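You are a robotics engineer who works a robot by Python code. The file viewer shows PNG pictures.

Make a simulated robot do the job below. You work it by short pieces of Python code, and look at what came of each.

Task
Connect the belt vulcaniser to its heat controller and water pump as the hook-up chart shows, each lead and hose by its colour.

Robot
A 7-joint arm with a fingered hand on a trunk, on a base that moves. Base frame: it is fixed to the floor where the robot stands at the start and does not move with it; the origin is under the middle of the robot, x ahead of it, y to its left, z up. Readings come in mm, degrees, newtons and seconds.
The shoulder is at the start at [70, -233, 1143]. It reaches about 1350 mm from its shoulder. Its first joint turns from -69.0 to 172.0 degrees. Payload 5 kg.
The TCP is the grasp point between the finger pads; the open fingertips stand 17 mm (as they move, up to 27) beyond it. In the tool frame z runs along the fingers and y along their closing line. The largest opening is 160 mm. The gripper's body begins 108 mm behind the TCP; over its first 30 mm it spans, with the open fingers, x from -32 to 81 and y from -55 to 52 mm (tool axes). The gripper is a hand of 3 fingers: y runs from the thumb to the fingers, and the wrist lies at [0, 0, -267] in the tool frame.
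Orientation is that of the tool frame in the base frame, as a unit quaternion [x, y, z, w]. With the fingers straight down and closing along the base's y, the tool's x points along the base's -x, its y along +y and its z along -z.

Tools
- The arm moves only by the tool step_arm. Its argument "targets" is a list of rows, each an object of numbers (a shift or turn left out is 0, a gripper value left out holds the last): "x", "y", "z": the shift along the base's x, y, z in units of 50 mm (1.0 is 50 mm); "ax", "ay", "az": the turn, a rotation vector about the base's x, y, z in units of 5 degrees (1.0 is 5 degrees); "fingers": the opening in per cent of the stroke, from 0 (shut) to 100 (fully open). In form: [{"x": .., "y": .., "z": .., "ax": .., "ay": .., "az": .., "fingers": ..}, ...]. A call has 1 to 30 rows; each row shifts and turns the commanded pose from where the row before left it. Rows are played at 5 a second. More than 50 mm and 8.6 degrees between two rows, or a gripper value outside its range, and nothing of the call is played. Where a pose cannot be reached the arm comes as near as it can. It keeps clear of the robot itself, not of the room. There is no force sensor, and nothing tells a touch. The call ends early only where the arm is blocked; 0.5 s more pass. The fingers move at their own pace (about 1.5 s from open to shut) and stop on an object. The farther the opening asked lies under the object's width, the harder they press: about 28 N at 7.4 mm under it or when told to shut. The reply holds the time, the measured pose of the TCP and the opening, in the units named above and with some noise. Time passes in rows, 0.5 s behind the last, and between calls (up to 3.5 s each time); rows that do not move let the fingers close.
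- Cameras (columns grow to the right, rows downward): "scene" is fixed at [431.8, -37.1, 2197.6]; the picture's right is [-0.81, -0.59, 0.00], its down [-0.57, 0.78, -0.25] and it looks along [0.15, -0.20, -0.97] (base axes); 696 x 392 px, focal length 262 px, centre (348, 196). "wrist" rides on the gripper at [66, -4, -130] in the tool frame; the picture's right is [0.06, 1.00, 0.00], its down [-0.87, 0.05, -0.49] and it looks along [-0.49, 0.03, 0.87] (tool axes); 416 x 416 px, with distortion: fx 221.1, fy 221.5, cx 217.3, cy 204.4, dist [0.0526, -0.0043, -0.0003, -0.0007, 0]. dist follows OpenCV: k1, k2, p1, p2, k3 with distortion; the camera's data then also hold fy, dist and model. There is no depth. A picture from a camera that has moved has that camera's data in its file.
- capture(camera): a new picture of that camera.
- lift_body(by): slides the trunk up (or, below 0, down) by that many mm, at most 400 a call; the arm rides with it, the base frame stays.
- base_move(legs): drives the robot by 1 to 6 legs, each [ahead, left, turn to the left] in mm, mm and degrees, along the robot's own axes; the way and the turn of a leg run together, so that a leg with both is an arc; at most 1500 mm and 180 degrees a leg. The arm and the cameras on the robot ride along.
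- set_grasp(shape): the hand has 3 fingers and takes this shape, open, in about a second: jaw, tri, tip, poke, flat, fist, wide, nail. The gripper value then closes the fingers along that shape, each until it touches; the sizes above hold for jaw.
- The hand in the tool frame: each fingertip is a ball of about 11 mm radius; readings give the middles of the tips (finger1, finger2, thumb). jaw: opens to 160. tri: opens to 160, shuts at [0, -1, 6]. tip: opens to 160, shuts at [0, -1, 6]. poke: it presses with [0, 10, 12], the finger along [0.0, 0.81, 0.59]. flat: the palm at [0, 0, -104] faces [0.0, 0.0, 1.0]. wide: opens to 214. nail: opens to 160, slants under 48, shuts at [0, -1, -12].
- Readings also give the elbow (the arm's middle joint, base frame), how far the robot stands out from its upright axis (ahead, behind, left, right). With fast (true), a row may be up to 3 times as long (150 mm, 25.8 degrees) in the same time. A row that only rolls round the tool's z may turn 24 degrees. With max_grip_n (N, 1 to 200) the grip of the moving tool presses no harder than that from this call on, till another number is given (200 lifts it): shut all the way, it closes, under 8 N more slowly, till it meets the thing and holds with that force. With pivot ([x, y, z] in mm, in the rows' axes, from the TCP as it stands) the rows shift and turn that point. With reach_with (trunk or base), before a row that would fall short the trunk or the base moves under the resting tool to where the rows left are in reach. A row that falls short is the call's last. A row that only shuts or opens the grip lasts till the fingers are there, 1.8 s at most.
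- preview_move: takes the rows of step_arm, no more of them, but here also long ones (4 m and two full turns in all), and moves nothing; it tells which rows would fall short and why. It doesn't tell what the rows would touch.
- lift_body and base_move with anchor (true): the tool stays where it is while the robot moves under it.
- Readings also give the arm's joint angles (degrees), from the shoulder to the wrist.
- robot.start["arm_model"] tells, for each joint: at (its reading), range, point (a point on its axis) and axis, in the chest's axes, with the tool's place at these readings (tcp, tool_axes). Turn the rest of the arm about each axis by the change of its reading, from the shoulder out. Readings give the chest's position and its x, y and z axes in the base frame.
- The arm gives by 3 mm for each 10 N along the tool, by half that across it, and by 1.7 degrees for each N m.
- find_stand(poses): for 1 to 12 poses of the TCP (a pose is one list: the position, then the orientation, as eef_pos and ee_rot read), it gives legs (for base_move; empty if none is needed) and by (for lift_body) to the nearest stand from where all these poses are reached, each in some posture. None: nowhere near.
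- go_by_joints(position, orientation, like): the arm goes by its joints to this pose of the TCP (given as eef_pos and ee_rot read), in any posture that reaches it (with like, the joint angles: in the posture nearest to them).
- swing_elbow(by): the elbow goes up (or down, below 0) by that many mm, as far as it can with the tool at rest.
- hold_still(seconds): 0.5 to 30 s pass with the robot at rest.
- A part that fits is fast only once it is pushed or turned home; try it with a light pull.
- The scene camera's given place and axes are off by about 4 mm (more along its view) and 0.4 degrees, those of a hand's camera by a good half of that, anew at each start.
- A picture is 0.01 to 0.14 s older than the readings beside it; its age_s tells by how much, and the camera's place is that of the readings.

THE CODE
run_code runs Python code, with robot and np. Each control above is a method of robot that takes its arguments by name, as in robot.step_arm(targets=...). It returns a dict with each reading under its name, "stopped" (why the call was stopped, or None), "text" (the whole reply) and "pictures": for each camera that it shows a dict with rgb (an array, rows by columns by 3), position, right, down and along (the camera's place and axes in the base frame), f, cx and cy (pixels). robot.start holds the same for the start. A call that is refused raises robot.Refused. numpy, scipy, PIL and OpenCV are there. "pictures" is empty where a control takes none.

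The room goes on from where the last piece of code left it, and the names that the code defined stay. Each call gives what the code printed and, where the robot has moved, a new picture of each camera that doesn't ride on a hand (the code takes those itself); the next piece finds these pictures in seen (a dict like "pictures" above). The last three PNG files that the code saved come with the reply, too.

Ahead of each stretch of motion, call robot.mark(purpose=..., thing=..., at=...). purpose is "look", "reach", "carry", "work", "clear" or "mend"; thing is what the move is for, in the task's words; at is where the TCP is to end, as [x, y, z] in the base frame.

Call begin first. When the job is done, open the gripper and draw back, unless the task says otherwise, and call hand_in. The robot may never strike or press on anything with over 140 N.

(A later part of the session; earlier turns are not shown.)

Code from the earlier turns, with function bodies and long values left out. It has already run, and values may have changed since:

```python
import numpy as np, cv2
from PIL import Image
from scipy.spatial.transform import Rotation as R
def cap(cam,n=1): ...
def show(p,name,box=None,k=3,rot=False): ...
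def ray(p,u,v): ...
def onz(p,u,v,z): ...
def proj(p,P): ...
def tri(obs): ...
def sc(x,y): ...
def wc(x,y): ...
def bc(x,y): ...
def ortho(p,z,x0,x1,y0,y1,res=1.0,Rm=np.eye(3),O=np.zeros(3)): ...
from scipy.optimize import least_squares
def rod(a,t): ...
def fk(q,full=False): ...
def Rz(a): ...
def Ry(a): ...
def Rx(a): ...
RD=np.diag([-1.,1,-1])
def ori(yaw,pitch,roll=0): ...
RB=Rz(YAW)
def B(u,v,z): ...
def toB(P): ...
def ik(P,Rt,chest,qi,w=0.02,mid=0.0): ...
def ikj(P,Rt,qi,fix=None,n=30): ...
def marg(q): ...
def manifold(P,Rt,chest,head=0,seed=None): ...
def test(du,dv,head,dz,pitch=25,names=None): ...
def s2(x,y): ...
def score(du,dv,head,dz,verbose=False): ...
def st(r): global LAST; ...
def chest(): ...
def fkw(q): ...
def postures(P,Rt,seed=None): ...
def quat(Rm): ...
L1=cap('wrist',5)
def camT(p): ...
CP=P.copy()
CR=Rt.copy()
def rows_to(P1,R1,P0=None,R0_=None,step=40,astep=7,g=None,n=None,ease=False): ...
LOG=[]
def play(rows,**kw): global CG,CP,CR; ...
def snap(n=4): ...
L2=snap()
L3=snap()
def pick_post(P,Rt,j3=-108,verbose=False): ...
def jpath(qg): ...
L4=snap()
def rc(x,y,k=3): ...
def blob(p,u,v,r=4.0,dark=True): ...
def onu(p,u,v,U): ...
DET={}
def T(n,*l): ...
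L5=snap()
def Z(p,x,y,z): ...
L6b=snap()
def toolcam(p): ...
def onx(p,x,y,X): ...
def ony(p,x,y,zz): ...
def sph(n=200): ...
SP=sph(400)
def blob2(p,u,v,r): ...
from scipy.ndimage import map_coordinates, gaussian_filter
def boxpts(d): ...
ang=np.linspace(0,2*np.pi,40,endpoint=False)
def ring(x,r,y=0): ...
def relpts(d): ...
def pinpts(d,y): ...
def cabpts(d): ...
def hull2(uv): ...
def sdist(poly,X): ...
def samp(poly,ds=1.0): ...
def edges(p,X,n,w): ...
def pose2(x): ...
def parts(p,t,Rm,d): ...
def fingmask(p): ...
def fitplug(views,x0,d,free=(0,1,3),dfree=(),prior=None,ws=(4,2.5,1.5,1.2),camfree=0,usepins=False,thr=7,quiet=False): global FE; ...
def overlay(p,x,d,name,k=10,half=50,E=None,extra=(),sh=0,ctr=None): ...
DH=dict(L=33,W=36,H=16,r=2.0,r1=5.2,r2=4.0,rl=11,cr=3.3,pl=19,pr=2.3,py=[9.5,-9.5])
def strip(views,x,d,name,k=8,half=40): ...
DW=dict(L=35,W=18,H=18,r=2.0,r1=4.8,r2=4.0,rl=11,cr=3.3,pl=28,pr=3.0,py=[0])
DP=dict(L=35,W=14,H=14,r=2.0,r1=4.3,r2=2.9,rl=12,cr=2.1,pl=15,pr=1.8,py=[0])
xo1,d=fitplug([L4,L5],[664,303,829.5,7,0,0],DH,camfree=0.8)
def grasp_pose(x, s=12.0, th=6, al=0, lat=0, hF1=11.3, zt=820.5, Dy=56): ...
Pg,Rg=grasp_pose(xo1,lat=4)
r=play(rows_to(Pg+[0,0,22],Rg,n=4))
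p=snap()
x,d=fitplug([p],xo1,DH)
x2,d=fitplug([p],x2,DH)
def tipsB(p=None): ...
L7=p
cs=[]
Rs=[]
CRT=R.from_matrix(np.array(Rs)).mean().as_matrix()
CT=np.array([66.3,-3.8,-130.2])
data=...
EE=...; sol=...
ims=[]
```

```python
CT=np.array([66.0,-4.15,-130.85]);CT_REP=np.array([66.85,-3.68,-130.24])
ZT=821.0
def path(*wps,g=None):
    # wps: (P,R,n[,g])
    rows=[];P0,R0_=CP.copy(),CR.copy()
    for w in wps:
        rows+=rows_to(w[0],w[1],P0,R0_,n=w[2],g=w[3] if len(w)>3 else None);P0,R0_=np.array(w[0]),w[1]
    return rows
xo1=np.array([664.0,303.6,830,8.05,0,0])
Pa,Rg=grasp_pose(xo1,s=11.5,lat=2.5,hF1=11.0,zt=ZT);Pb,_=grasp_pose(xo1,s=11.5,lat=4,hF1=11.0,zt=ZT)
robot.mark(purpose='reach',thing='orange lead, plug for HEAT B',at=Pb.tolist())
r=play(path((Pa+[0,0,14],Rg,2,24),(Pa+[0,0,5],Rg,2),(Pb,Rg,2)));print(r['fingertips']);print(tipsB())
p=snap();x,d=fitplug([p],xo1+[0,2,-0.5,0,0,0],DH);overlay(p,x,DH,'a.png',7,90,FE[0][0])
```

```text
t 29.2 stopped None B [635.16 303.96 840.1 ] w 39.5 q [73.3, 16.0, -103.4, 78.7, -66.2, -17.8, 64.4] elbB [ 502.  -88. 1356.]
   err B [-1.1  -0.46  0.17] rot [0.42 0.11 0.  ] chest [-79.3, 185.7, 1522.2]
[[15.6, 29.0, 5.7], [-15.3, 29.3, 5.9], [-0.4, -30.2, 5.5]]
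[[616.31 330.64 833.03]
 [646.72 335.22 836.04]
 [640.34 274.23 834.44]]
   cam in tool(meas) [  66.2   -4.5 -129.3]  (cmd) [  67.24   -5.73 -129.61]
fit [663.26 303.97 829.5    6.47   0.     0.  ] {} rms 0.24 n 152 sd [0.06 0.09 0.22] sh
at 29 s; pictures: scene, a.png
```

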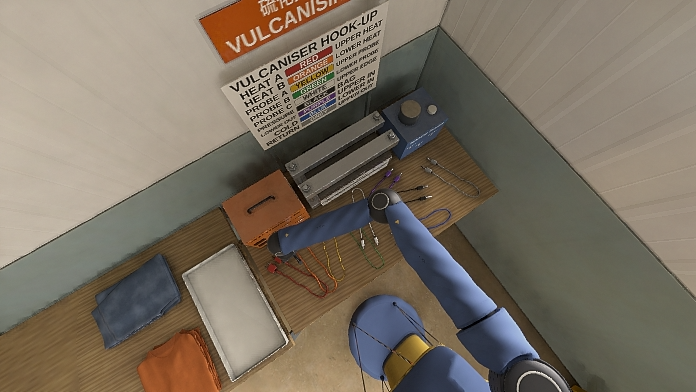

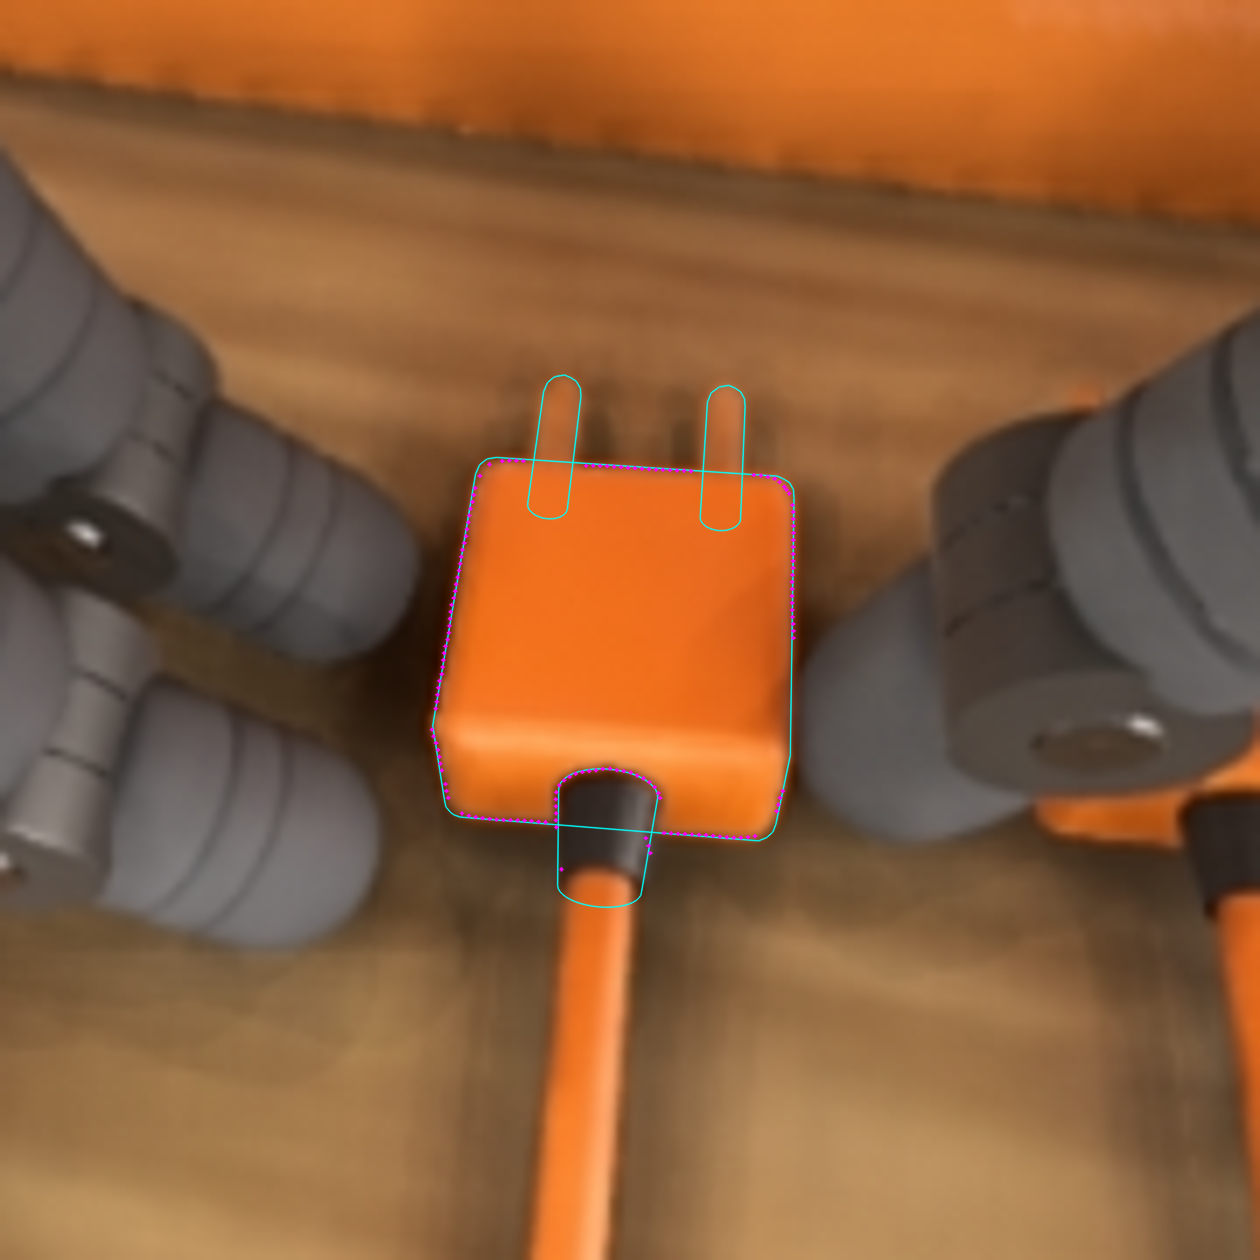

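```python
def cmdcam(p):
    q=dict(p);q['position']=p['cp']+p['cr']@CT;q['right'],q['down'],q['along']=(p['cr']@CRT).T;return q
def inhand(p,x,d):
    t,Rm=pose2(x);tp=np.array(p['r']['fingertips'])@p['cr'].T+p['cp']
    print('   tips in plug frame',((tp-t)@Rm).round(1).tolist())
xa,d=fitplug([cmdcam(p)],x,DH,free=(0,1,2,3));inhand(p,xa,DH)
r=play([dict(fingers=0)]);print(r['fingertips'])
p=snap();q=cmdcam(p);xb,d=fitplug([q],xa,DH,free=range(6),ws=(5,4,2.5,1.5,1.2));inhand(p,xb,DH);overlay(q,xb,DH,'a.png',8,70,FE[0][0])
```

```text
fit [664.95 305.07 830.32   6.61   0.     0.  ] {} rms 0.22 n 158 sd [0.17 0.09 0.25 0.2 ] sh 
   tips in plug frame [[-44.2, 31.3, 2.3], [-13.5, 32.4, 5.3], [-26.8, -27.5, 4.2]]
t 30.1 stopped None B [635.52 304.42 841.3 ] w 30.8 q [73.4, 16.0, -103.4, 78.8, -66.2, -17.8, 64.5] elbB [ 501.  -88. 1357.]
   err B [-0.74 -0.01  1.37] rot [ 0.43  0.11 -0.11] chest [-79.1, 185.7, 1522.2]
[[15.5, 22.3, 6.6], [-14.5, 27.7, 6.5], [-0.3, -28.8, 4.2]]
   cam in tool(meas) [  65.95   -4.79 -129.38]  (cmd) [  66.44   -5.48 -130.83]
fit [664.87 307.02 829.43   5.9    0.23  -0.46] {} rms 0.19 n 135 sd [0.22 0.14 0.28 0.29 0.6  0.73] sh 
   tips in plug frame [[-44.3, 22.1, 2.7], [-14.6, 28.6, 5.8], [-26.9, -28.4, 6.2]]
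at 30 s; pictures: scene, a.png
```

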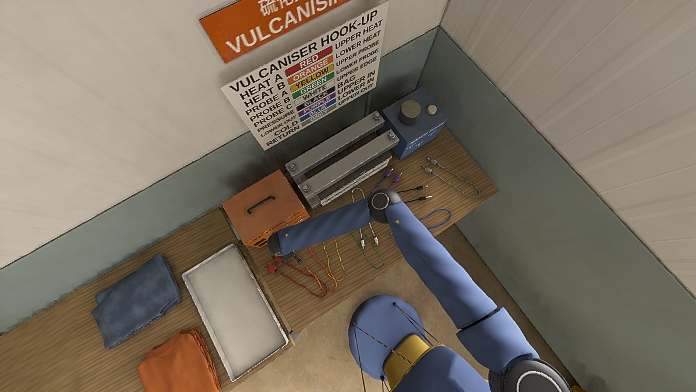

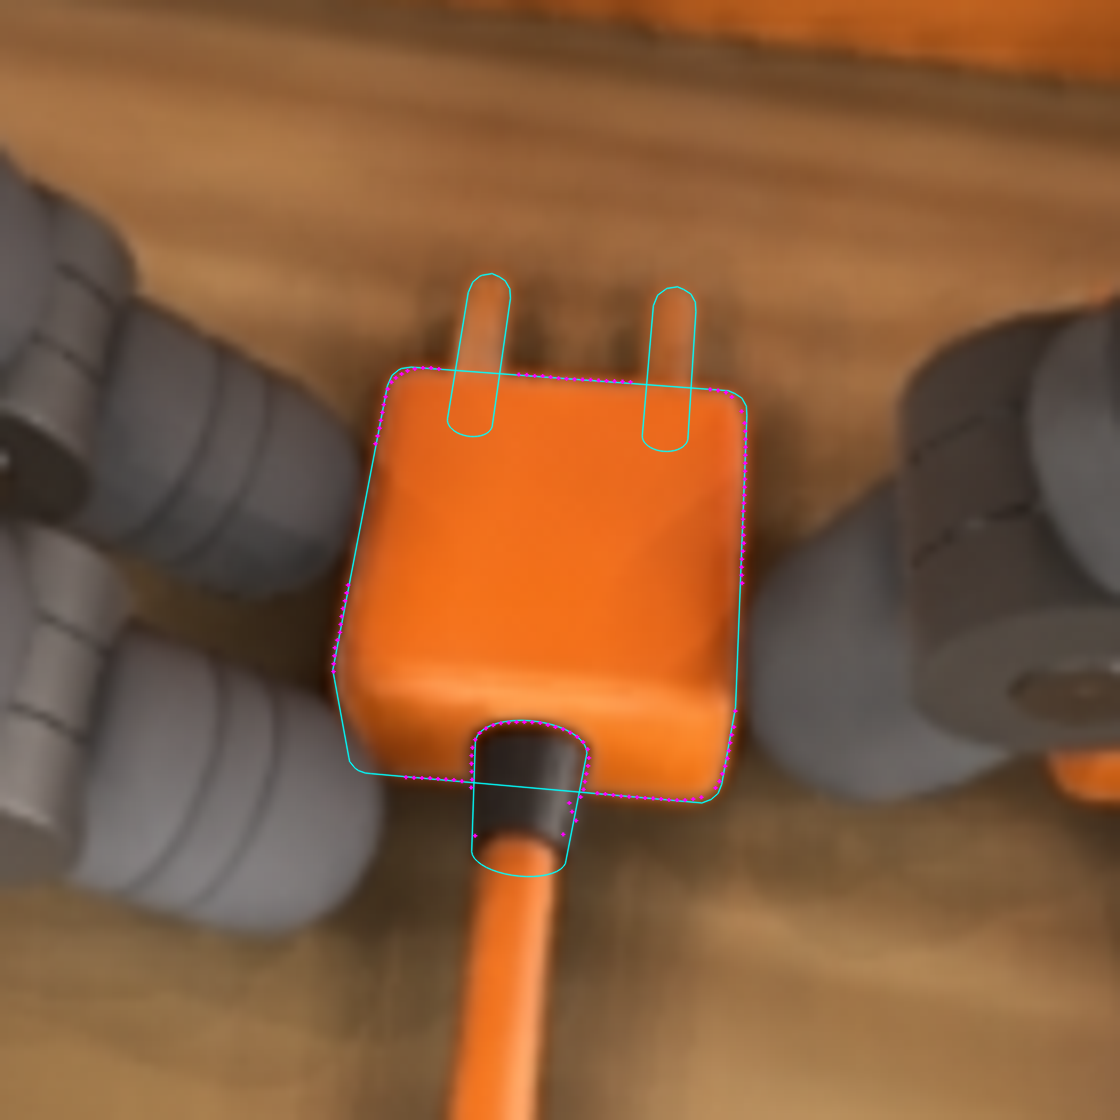

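```python
L1['pos']=np.array([414.0,-650.1,941.9]);L1['R']=R.from_quat([0.167,0.909,-0.068,0.375]).as_matrix()
HOLE={n:onu(*DET[n][0],736) for n in DET}
def bestcam(p):
    c,Rc=camT(p);U,_,Vt=np.linalg.svd(Rc);Rc=U@Vt
    c1=c+p['R']@(CT-CT_REP);c2=p['pos']+p['R']@CT
    Rm=R.from_matrix([Rc,p['R']@CRT]).mean().as_matrix()
    return (c1+c2)/2,Rm
def withcam(p,c,Rm):
    q=dict(p);q['position']=c;q['right'],q['down'],q['along']=Rm.T;return q
PICS=[]
def addpic(p,names=None,occ=(),maxd=2.5):
    c,Rm=bestcam(p);q=withcam(p,c,Rm);obs={};fm=fingmask(p) if 'r' in p else []
    for n,X in HOLE.items():
        if names is not None and n not in names: continue
        Xw=B(*X);dist=(Xw-c)@Rm[:,2]
        if dist<80 or dist>330: continue
        uv=proj(q,Xw)
        if uv.min()<12 or uv.max()>404: continue
        rr=(5.0 if n in BIG else 4.2 if n[1:2]=='H' or n[0]=='H' else 3.8)*221/dist
        if any(sdist(o,uv)[0]<rr for o in list(fm)+list(occ)): continue
        g=p['f32'].mean(2);u,v=uv[0]
        ys,xs=np.mgrid[int(v-3):int(v+5),int(u-3):int(u+5)];gs=gaussian_filter(g,0.8)[ys,xs];k=gs.argmin()
        u,v=blob(p,xs.ravel()[k],ys.ravel()[k],rr)
        ringv=map_coordinates(g,[v+np.sin(ang)*rr*1.05*0.9,u+np.cos(ang)*rr*1.05],order=1);cv=map_coordinates(g,[[v],[u]],order=1)[0]
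        if np.hypot(u-uv[0,0],v-uv[0,1])<maxd+1.5 and ringv.min()>cv+50 and ringv.min()>0.72*np.median(ringv): obs[n]=(u,v)
    p['obs']=obs;p['c0']=c;p['R0']=Rm;p['dx']=np.zeros(6)
    if obs and not any(p is a for a in PICS): PICS.append(p)
    return obs
BIG=['PRESSURE','COLD','LOUT','LIN','UIN','UOUT','BAG','RETURN']
PL=np.array([736.,0.])
def camof(p,dx=None):
    dx=p['dx'] if dx is None else dx
    return withcam(p,p['c0']+dx[:3],R.from_rotvec(dx[3:],degrees=True).as_matrix()@p['R0'])
def ba(verbose=False):
    global PL
    names=list(HOLE);N=len(names)
    def res(z):
        pl=z[:2];H=z[2:2+2*N].reshape(N,2);D=z[2+2*N:].reshape(-1,6);o=[]
        Xw=np.c_[pl[0]+pl[1]*H[:,0]/1000,H]@RB.T
        for p,dx in zip(PICS,D):
            ii=[names.index(n) for n in p['obs']]
            o.append((proj(camof(p,dx),Xw[ii])-np.array(list(p['obs'].values()))).ravel()/0.15)
            o.append(dx/np.array([.5,.5,.5,.12,.12,.12]))
        o.append((H-H0).ravel()/30)
        for a,b in [('HA1','HA2'),('HB1','HB2'),('UH1','UH2'),('LH1','LH2')]:
            o.append((H[names.index(a)]-H[names.index(b)]-[19,0])/0.05)
        return np.concatenate(o)
    H0=np.array([HOLE[n][1:] for n in names])
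    z0=np.r_[PL,H0.ravel(),np.concatenate([p['dx'] for p in PICS])]
    so=least_squares(res,z0,loss='soft_l1',f_scale=2,max_nfev=15)
    z=so.x;PL=z[:2]
    for n,h in zip(names,z[2:2+2*N].reshape(N,2)): HOLE[n]=np.r_[PL[0]+PL[1]*h[0]/1000,h]
    for p,dx in zip(PICS,z[2+2*N:].reshape(-1,6)): p['dx']=dx
    print('plane',PL,'chi',round(float(np.sqrt(np.mean(so.fun**2))),2))
    if verbose:
        for p in PICS: print(list(p['obs']),p['dx'])
        print({n:h.round(1).tolist() for n,h in HOLE.items()})
for q in [L1,L2,L3,L4,L5,L6b,L7,LOG[-2],LOG[-1]]: addpic(q)
ba(True)
```

```text
plane [737.64  -2.77] chi 0.19
['PRESSURE', 'COLD'] [ 0.  0.  0. -0. -0.  0.]
['LOUT', 'LIN', 'UIN', 'UOUT', 'BAG'] [ 0.  0. -0.  0.  0.  0.]
['EDGE', 'UPROBE', 'LPROBE', 'UH1', 'UH2', 'LH1', 'LH2'] [ 0.02 -0.01 -0.    0.01 -0.   -0.  ]
['PA', 'PB', 'PC', 'HA1', 'HA2', 'HB1', 'HB2'] [ 0.23  0.02  0.    0.04 -0.03  0.03]
['PA', 'PB', 'PC', 'HA1', 'HA2', 'HB1', 'HB2'] [ 0.13  0.12 -0.11 -0.04  0.02  0.06]
['PA', 'PB', 'PC', 'HA1', 'HA2', 'HB1', 'HB2'] [-0.44 -0.21  0.12  0.02 -0.01 -0.07]
['HA1', 'HA2'] [ 0.02 -0.09  0.02 -0.01 -0.01 -0.01]
['HA1', 'HA2'] [ 0.1   0.02  0.2  -0.   -0.04  0.01]
['HA1', 'HA2'] [-0.09  0.15 -0.23  0.04  0.04  0.01]
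{'PRESSURE': [739.0, -491.5, 929.2], 'COLD': [739.2, -561.7, 879.3], 'LOUT': [738.5, -302.3, 888.8], 'LIN': [738.3, -232.2, 888.7], 'UIN': [738.3, -252.0, 951.1], 'UOUT': [738.5, -317.1, 951.2], 'BAG': [738.2, -186.9, 994.9], 'EDGE': [738.0, -111.9, 951.3], 'UPROBE': [737.8, -51.8, 951.1], 'LPROBE': [737.8, -52.1, 889.0], 'UH1': [737.6, 27.7, 951.0], 'UH2': [737.6, 8.7, 951.0], 'LH1': [737.6, 27.6, 888.8], 'LH2': [737.6, 8.6, 888.8], 'PA': [736.7, 328.6, 939.7], 'PB': [736.9, 256.5, 939.8], 'PC': [737.1, 184.6, 940.0], 'HA1': [736.9, 282.9, 869.7], 'HA2': [736.9, 263.9, 869.7], 'HB1': [737.1, 202.8, 869.8], 'HB2': [737.1, 183.8, 869.8]}
at 30 s; pictures: none, as the robot has not moved
```

```python
from scipy.spatial.transform import Slerp
def curve(ctrl,R1,n=None,g=None,gat=0,vmax=40,amax=7,rspan=(0,1),rv=None):
    # Bezier from the commanded pose through the control points, eased; turn spread over rspan
    C=np.array([CP]+[np.array(c,float) for c in ctrl]);rvv=R.from_matrix(R1@CR.T).as_rotvec(degrees=True)
    def bez(t):
        c=C.copy()
        while len(c)>1: c=c[:-1]*(1-t)+c[1:]*t
        return c[0]
    tt=np.linspace(0,1,200);pts=np.array([bez(t) for t in tt]);cs=np.r_[0,np.cumsum(np.linalg.norm(np.diff(pts,axis=0),axis=1))]
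    Rstart=CR.copy()
    def rot(s):
        k=np.clip((s-rspan[0])/(rspan[1]-rspan[0]),0,1)
        if rv is not None: return rv(k)
        return R.from_rotvec(rvv*k,degrees=True).as_matrix()@Rstart
    n=n or 2
    while True:
        s=np.linspace(0,1,n+1);s=0.45*s+0.55*(s*s*(3-2*s))
        Ps=[bez(np.interp(a*cs[-1],cs,tt)) if cs[-1]>1e-6 else C[0] for a in s];Rs=[rot(a) for a in s];rows=[];ok=True
        for i in range(n):
            dd=Ps[i+1]-Ps[i];w=R.from_matrix(Rs[i+1]@Rs[i].T).as_rotvec(degrees=True)
            if np.linalg.norm(dd)>vmax or np.linalg.norm(w)>amax: ok=False;break
            row=dict(x=dd[0]/50,y=dd[1]/50,z=dd[2]/50,ax=w[0]/5,ay=w[1]/5,az=w[2]/5)
            if g is not None and i>=gat: row['fingers']=g
            rows.append({k:float(v) for k,v in row.items()})
        if ok: return rows
        n+=1
def sockpos(n):
    if n in('HA','HB','UH','LH'): return (HOLE[n+'1']+HOLE[n+'2'])/2
    return HOLE[n].copy()
def hold(p,x):
    global HP,HR
    t,Rm=pose2(x);HP=p['cr'].T@(t-p['cp']);HR=p['cr'].T@Rm
def hand_for(xp):
    t,Rm=pose2(xp);Rt=Rm@HR.T;return t-Rt@HP,Rt
def plug_at(P,Rt):
    t=toB(P+Rt@HP);e=R.from_matrix(RB.T@Rt@HR).as_euler('ZYX',degrees=True);return np.r_[t,e[0],-e[1],e[2]]
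hold(p,xb);print(plug_at(CP,CR))
SK=sockpos('HB');D=DH
Pt,Rt=hand_for([SK[0]-D['pl']-10,SK[1],SK[2],0.15,0,0])
robot.mark(purpose='carry',thing='orange lead, plug to HEAT B',at=(Pt+B(29,0,0)).tolist())
r=play(curve([CP+[0,0,40],Pt+B(-25,0,3),Pt],Rt,vmax=25));print(r['fingertips'])
p=snap(6);q=cmdcam(p);xb,d=fitplug([q],plug_at(CP,CR),D,free=range(6),ws=(4,2.5,1.5,1.2));inhand(p,xb,D);overlay(q,xb,D,'a.png',8,75,FE[0][0])
```

```text
[664.87 307.02 829.43   5.9    0.23  -0.46]
t 32.3 stopped None B [679.18 192.85 881.6 ] w 0.3 q [76.2, 26.0, -102.5, 83.5, -67.0, -15.7, 64.8] elbB [ 497. -186. 1394.]
   err B [-0.24 -0.65  1.18] rot [ 0.27 -0.12 -0.01] chest [-80.5, 184.9, 1524.4]
[[15.3, 6.4, 5.6], [-15.8, 9.9, 6.6], [-0.4, -8.8, 5.6]]
   cam in tool(meas) [  65.73   -3.48 -128.92]  (cmd) [  66.17   -4.66 -129.96]
fit [708.97 195.35 866.69   8.15  -2.32  -7.1 ] {} rms 0.01 n 1 sd [0.35 0.09 0.3  0.08 0.06 0.08] sh 
   tips in plug frame [[-43.7, 9.6, 6.1], [-12.5, 9.5, 9.6], [-29.7, -7.3, 6.1]]
at 32 s; pictures: scene, a.png
```

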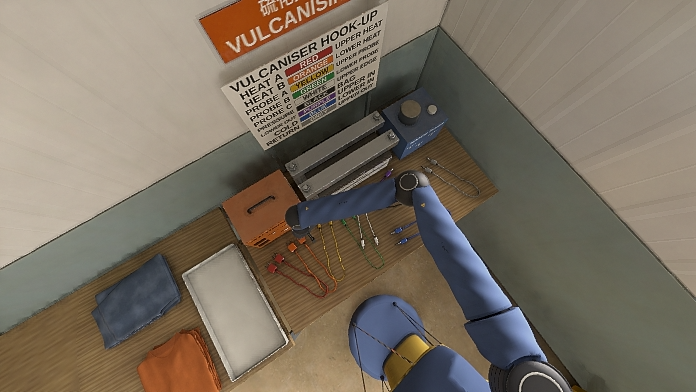

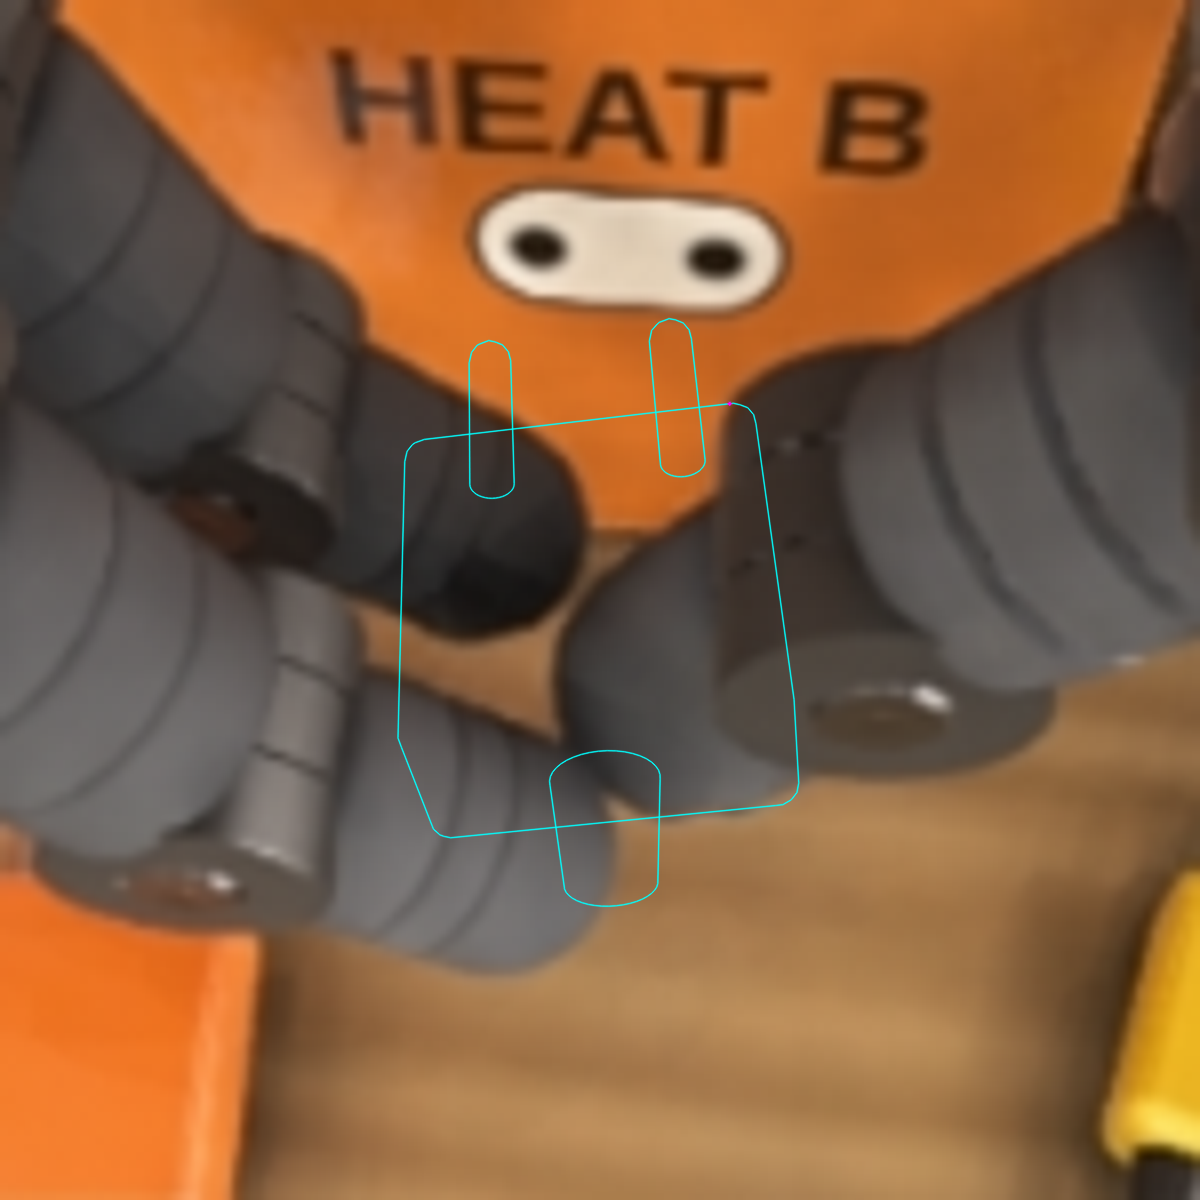

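```python
show(p,'w1.png',rot=True)
S2=cap('scene',6);show(S2,'b.png',(240,190,400,310),9)
print(toB(r['eef_pos']))
```

```text
[679.18 192.85 881.6 ]
at 32 s; pictures: w1.png, b.png
```

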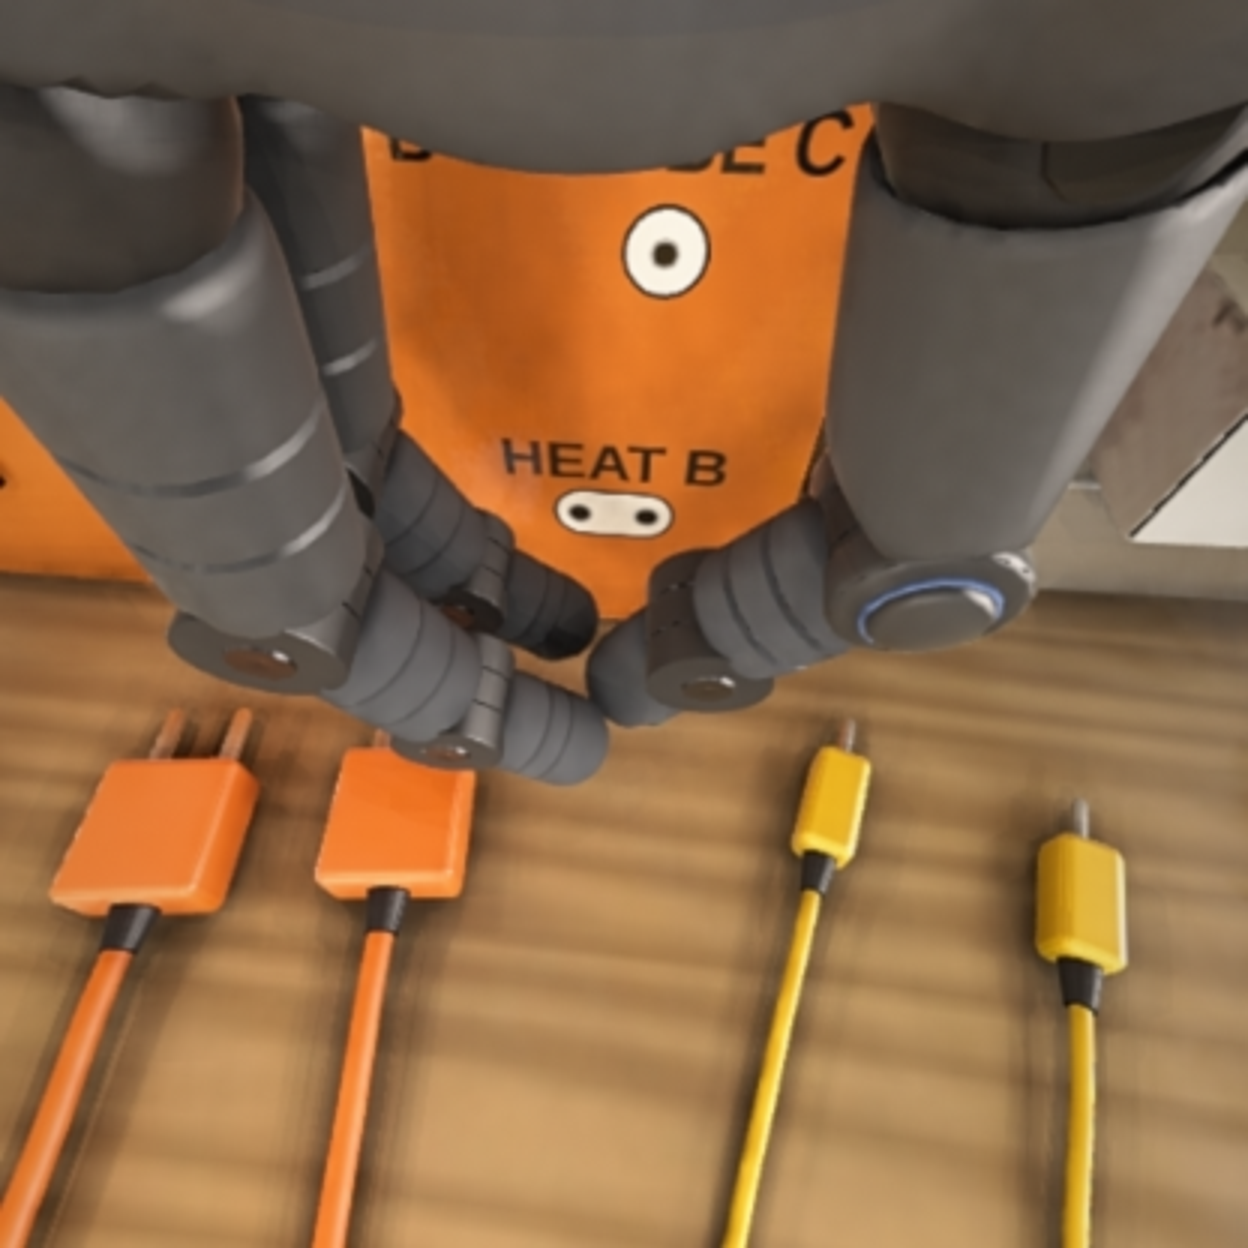

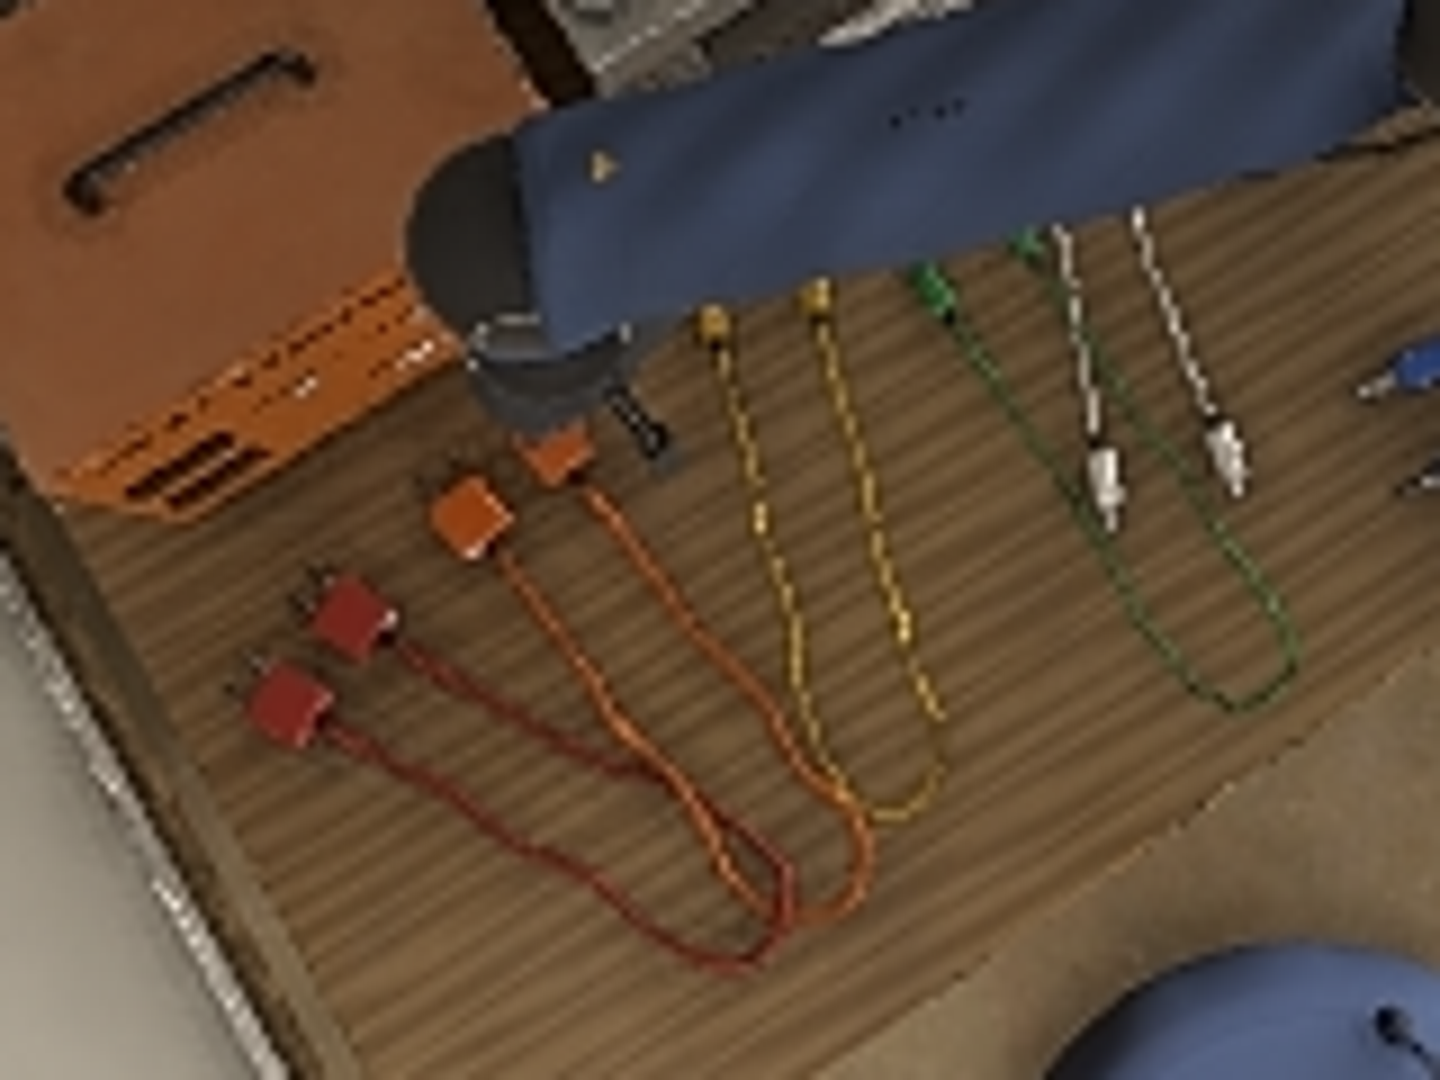

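```python
addpic(p);ba();q=camof(p);L8=p
xo1,d=fitplug([q],[668,303,830,3,0,0],DH,ws=(8,6,4,2.5,1.5,1.2));a=overlay(q,xo1,DH,None,7,50,FE[0][0])
xo2,d=fitplug([q],[674,245,830,6,0,0],DH,ws=(6,4,2.5,1.5,1.2));b=overlay(q,xo2,DH,None,7,50,FE[0][0])
Image.fromarray(np.hstack([a,b])).save('a.png')
x,d=fitplug([q],xo1,DH,free=(0,1,2,3),dfree=('L','H'))
x,d=fitplug([q],xo1,DH,free=range(6))
print(p['obs'],p['dx'])
```

```text
plane [737.78  -3.  ] chi 0.19
fit [666.08 304.21 830.     6.04   0.     0.  ] {} rms 0.28 n 182 sd [0.05 0.1  0.24] sh 
fit [675.05 243.86 830.     5.52   0.     0.  ] {} rms 0.16 n 154 sd [0.06 0.08 0.22] sh 
fit [667.69 306.56 826.66   6.14   0.     0.  ] {'L': np.float64(36.15), 'H': np.float64(18.22)} rms 0.17 n 189 sd [0.43 0.83 1.2  0.22 0.23 0.45] sh 
fit [665.67 302.89 831.99   5.38   0.39  -5.79] {} rms 0.19 n 188 sd [0.12 0.33 0.51 0.28 0.47 0.75] sh 
{'PC': (np.float64(193.77603798929704), np.float64(330.6359233829315)), 'HB1': (np.float64(222.16186848769445), np.float64(244.5438791249414)), 'HB2': (np.float64(199.98818830369257), np.float64(243.0471141002046))} [-0.12 -0.05 -0.02 -0.02  0.03 -0.01]
at 32 s; pictures: a.png
```

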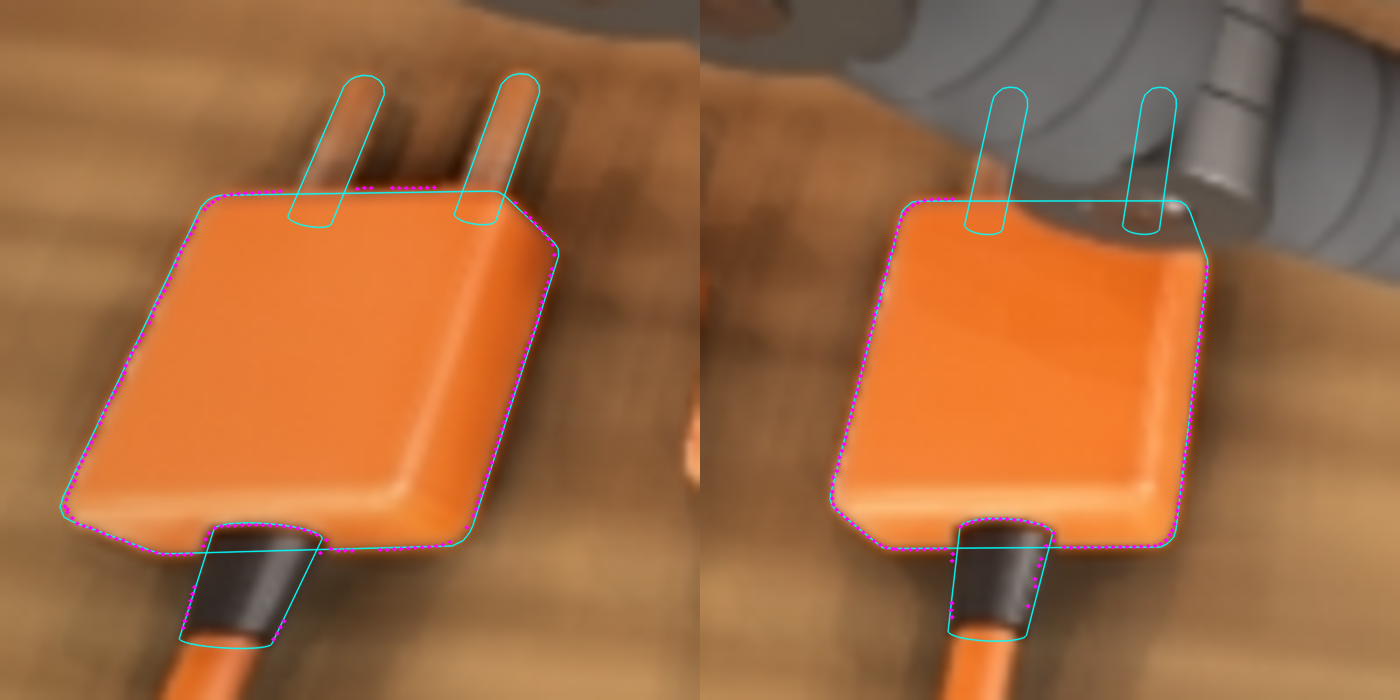

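```python
def grasp_pose(x,s=11.5,th=3,al=0,lat=0,clr=0.0,zt=None,Dy=56):
    zt=ZT if zt is None else zt
    t,Rp=pose2([x[0],x[1],x[2],x[3],0,0])
    Rt=Rp@Ry(-th)@Rz(al)@RD
    F2=np.array([-15.1,Dy/2-0.6,6.4]);Tm=np.array([0,-Dy/2-0.6,5.0]);F1=np.array([15.1,Dy/2-0.6,6.3])
    f=Rp[:,0];l=Rp[:,1]
    P=t+f*(-s-f@(Rt@F2))+l*(lat-l@(Rt@(F2+Tm+[0,1.2,0])/2))
    P[2]=zt+clr-min((Rt@F1)[2]-10.5,(Rt@F2)[2]-10.5,(Rt@Tm)[2]-11.7)
    return P,Rt
xo1=np.array([665.7,303.2,831,5.6,0,0])
Pa,Rg=grasp_pose(xo1,lat=1.5)
robot.mark(purpose='mend',thing='orange lead, plug that slipped out of the fingers',at=Pa.tolist())
r=play(curve([Pa+[0,0,45],Pa+[0,0,24]],Rg,g=25,vmax=25));print(r['fingertips'])
p=snap();addpic(p);q=cmdcam(p)
x,d=fitplug([q],xo1,DH,free=range(6),ws=(5,4,2.5,1.5,1.2));inhand(p,x,DH);overlay(q,x,DH,'a.png',8,70,FE[0][0])
x2,d=fitplug([q],xo2,DH,free=(0,1,2,3))
```

```text
t 34.9 stopped None B [641.5 302.2 862.8] w 39.4 q [74.8, 15.8, -102.5, 77.7, -69.2, -13.8, 66.4] elbB [ 503.  -83. 1368.]
   err B [2.73 0.13 0.22] rot [0.16 0.03 0.26] chest [-79.6, 185.4, 1523.6]
[[15.5, 31.0, 5.2], [-14.1, 31.4, 7.0], [0.3, -32.1, 4.9]]
   cam in tool(meas) [  67.73   -3.98 -129.81]  (cmd) [  64.94   -4.8  -129.9 ]
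fit [663.78 305.33 830.66   5.7    0.65  -0.8 ] {} rms 0.18 n 168 sd [0.16 0.15 0.37 0.26 0.77 0.83] sh 
   tips in plug frame [[-40.1, 29.9, 26.8], [-10.4, 30.2, 26.2], [-25.0, -33.2, 26.8]]
fit [673.25 245.12 828.88   6.21   0.     0.  ] {} rms 0.19 n 102 sd [0.31 0.34 0.68 0.37] sh
at 35 s; pictures: scene, a.png
```

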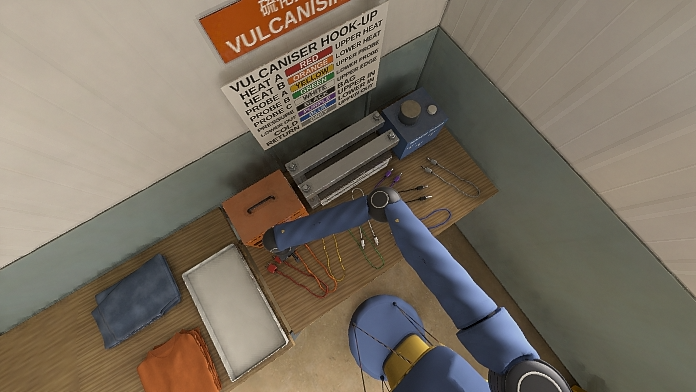

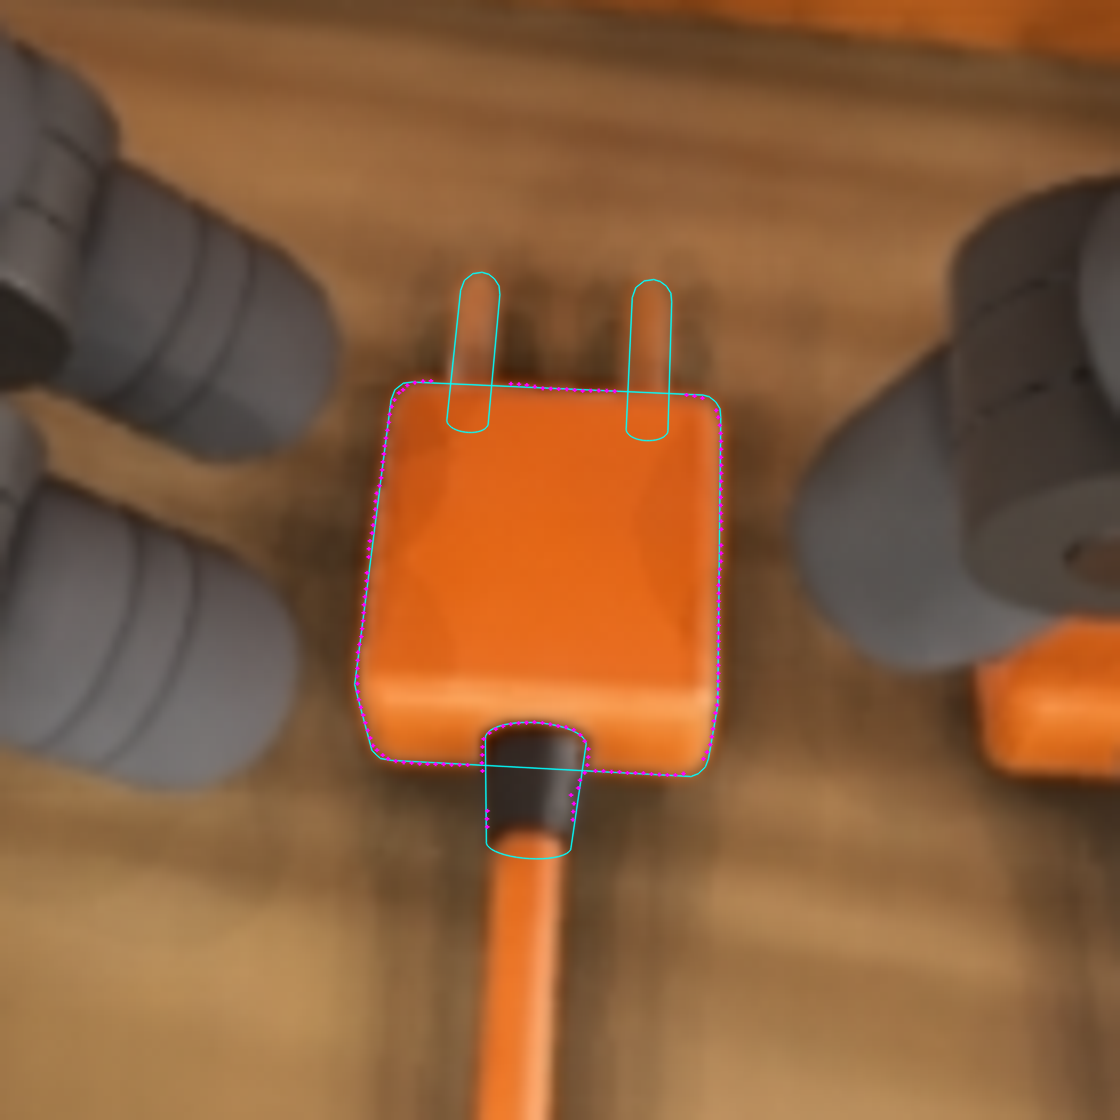

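```python
xw,d=fitplug([camof(p)],x+[2,0,0,0,0,0],DH,free=(0,1,2,3));
xw=np.array([xw[0],xw[1],830,xw[3],0,0])
Pa,Rg=grasp_pose(xw,s=11,lat=2.0,clr=-0.5);Pb,_=grasp_pose(xw,s=11,lat=3.2,clr=-0.5)
r=play(path((Pa+[0,0,15],Rg,2),(Pa+[0,0,5],Rg,2),(Pb,Rg,2))+[{}]);print(r['fingertips'])
p=snap();q=cmdcam(p);xa,d=fitplug([q],xw,DH,free=range(6));inhand(p,xa,DH);a=overlay(q,xa,DH,None,6,60,FE[0][0])
Image.fromarray(a).save('a.png')
```

```text
fit [665.92 305.6  830.6    5.9    0.65  -0.8 ] {} rms 0.19 n 167 sd [0.16 0.09 0.32 0.22] sh 
t 36.5 stopped None B [640.41 305.63 838.5 ] w 39.6 q [73.3, 14.7, -102.9, 75.2, -67.8, -14.3, 64.9] elbB [ 498.  -73. 1358.]
   err B [ 1.09 -0.44  0.42] rot [ 0.16  0.03 -0.04] chest [-79.9, 185.6, 1523.7]
[[14.8, 30.3, 6.3], [-14.1, 31.4, 7.0], [0.3, -32.1, 4.9]]
   cam in tool(meas) [  67.16   -3.31 -130.28]  (cmd) [  66.07   -4.16 -130.66]
fit [664.68 305.16 829.46   5.98   0.54  -0.98] {} rms 0.22 n 166 sd [0.15 0.13 0.27 0.27 0.62 0.69] sh 
   tips in plug frame [[-39.5, 33.8, 2.5], [-10.6, 34.9, 3.1], [-25.2, -28.6, 3.5]]
at 37 s; pictures: scene, a.png
```

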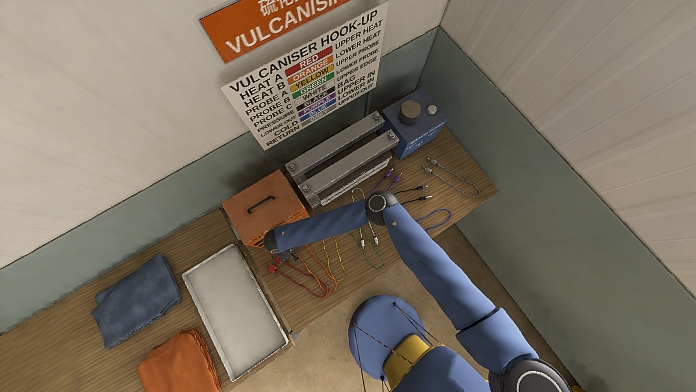

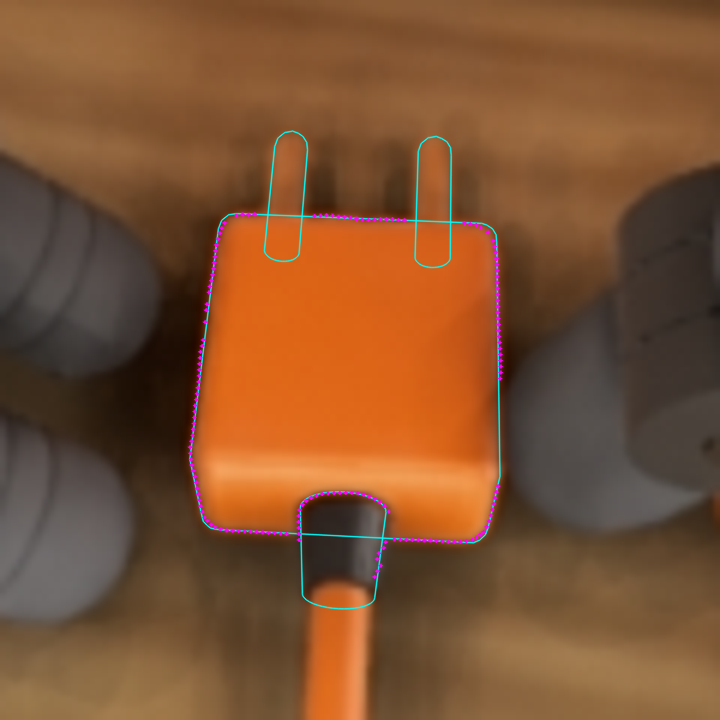

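```python
r=play([dict(z=-0.8/50,fingers=0),{},{},{},{},{}],max_grip_n=15);print(r['fingertips'])
p=snap();q=cmdcam(p);xb,d=fitplug([q],xa+[0,3,0,0,0,0],DH,free=range(6),ws=(5,4,2.5,1.5,1.2));inhand(p,xb,DH);a=overlay(q,xb,DH,None,6,60,FE[0][0])
hold(p,xb)
r=play([dict(z=3/50),dict(z=4/50),dict(z=5/50),dict(z=5/50)]);print(r['fingertips'])
p=snap();q=cmdcam(p);xc,d=fitplug([q],plug_at(CP,CR),DH,free=range(6),ws=(5,4,2.5,1.5,1.2));inhand(p,xc,DH);b=overlay(q,xc,DH,None,6,60,FE[0][0])
Image.fromarray(np.hstack([a,b])).save('a.png')
```

```text
t 38.0 stopped None B [640.28 305.69 838.2 ] w 28.0 q [73.3, 14.8, -102.8, 75.3, -67.7, -14.3, 64.9] elbB [ 501.  -78. 1358.]
   err B [ 0.96 -0.38  0.92] rot [ 0.38  0.09 -0.15] chest [-79.9, 185.7, 1523.7]
[[14.8, 24.2, 5.7], [-15.6, 25.8, 7.1], [0.3, -24.7, 4.8]]
   cam in tool(meas) [  67.23   -3.26 -130.36]  (cmd) [  66.18   -4.41 -131.26]
fit [664.34 308.5  828.9    4.02   0.12  -0.97] {} rms 0.23 n 113 sd [0.24 0.19 0.34 0.43 0.66 0.98] sh 
   tips in plug frame [[-40.4, 23.0, 2.4], [-10.0, 25.6, 2.6], [-24.4, -25.4, 3.2]]
t 39.2 stopped None B [641.14 305.38 854.3 ] w 27.4 q [74.1, 15.3, -102.3, 76.7, -69.0, -14.3, 65.8] elbB [ 504.  -83. 1366.]
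   err B [ 1.83 -0.69  0.02] rot [ 0.32 -0.16 -0.04] chest [-79.6, 185.4, 1523.6]
[[14.8, 24.2, 5.7], [-15.6, 25.8, 7.1], [0.3, -24.7, 4.8]]
   cam in tool(meas) [  66.58   -3.79 -130.34]  (cmd) [  65.28   -5.29 -130.01]
fit [664.66 308.57 845.57   4.42   0.75   0.22] {} rms 0.18 n 121 sd [0.24 0.2  0.36 0.43 0.66 1.03] sh 
   tips in plug frame [[-40.5, 23.3, 2.7], [-10.2, 25.7, 2.5], [-24.8, -25.2, 4.3]]
at 39 s; pictures: scene, a.png
```

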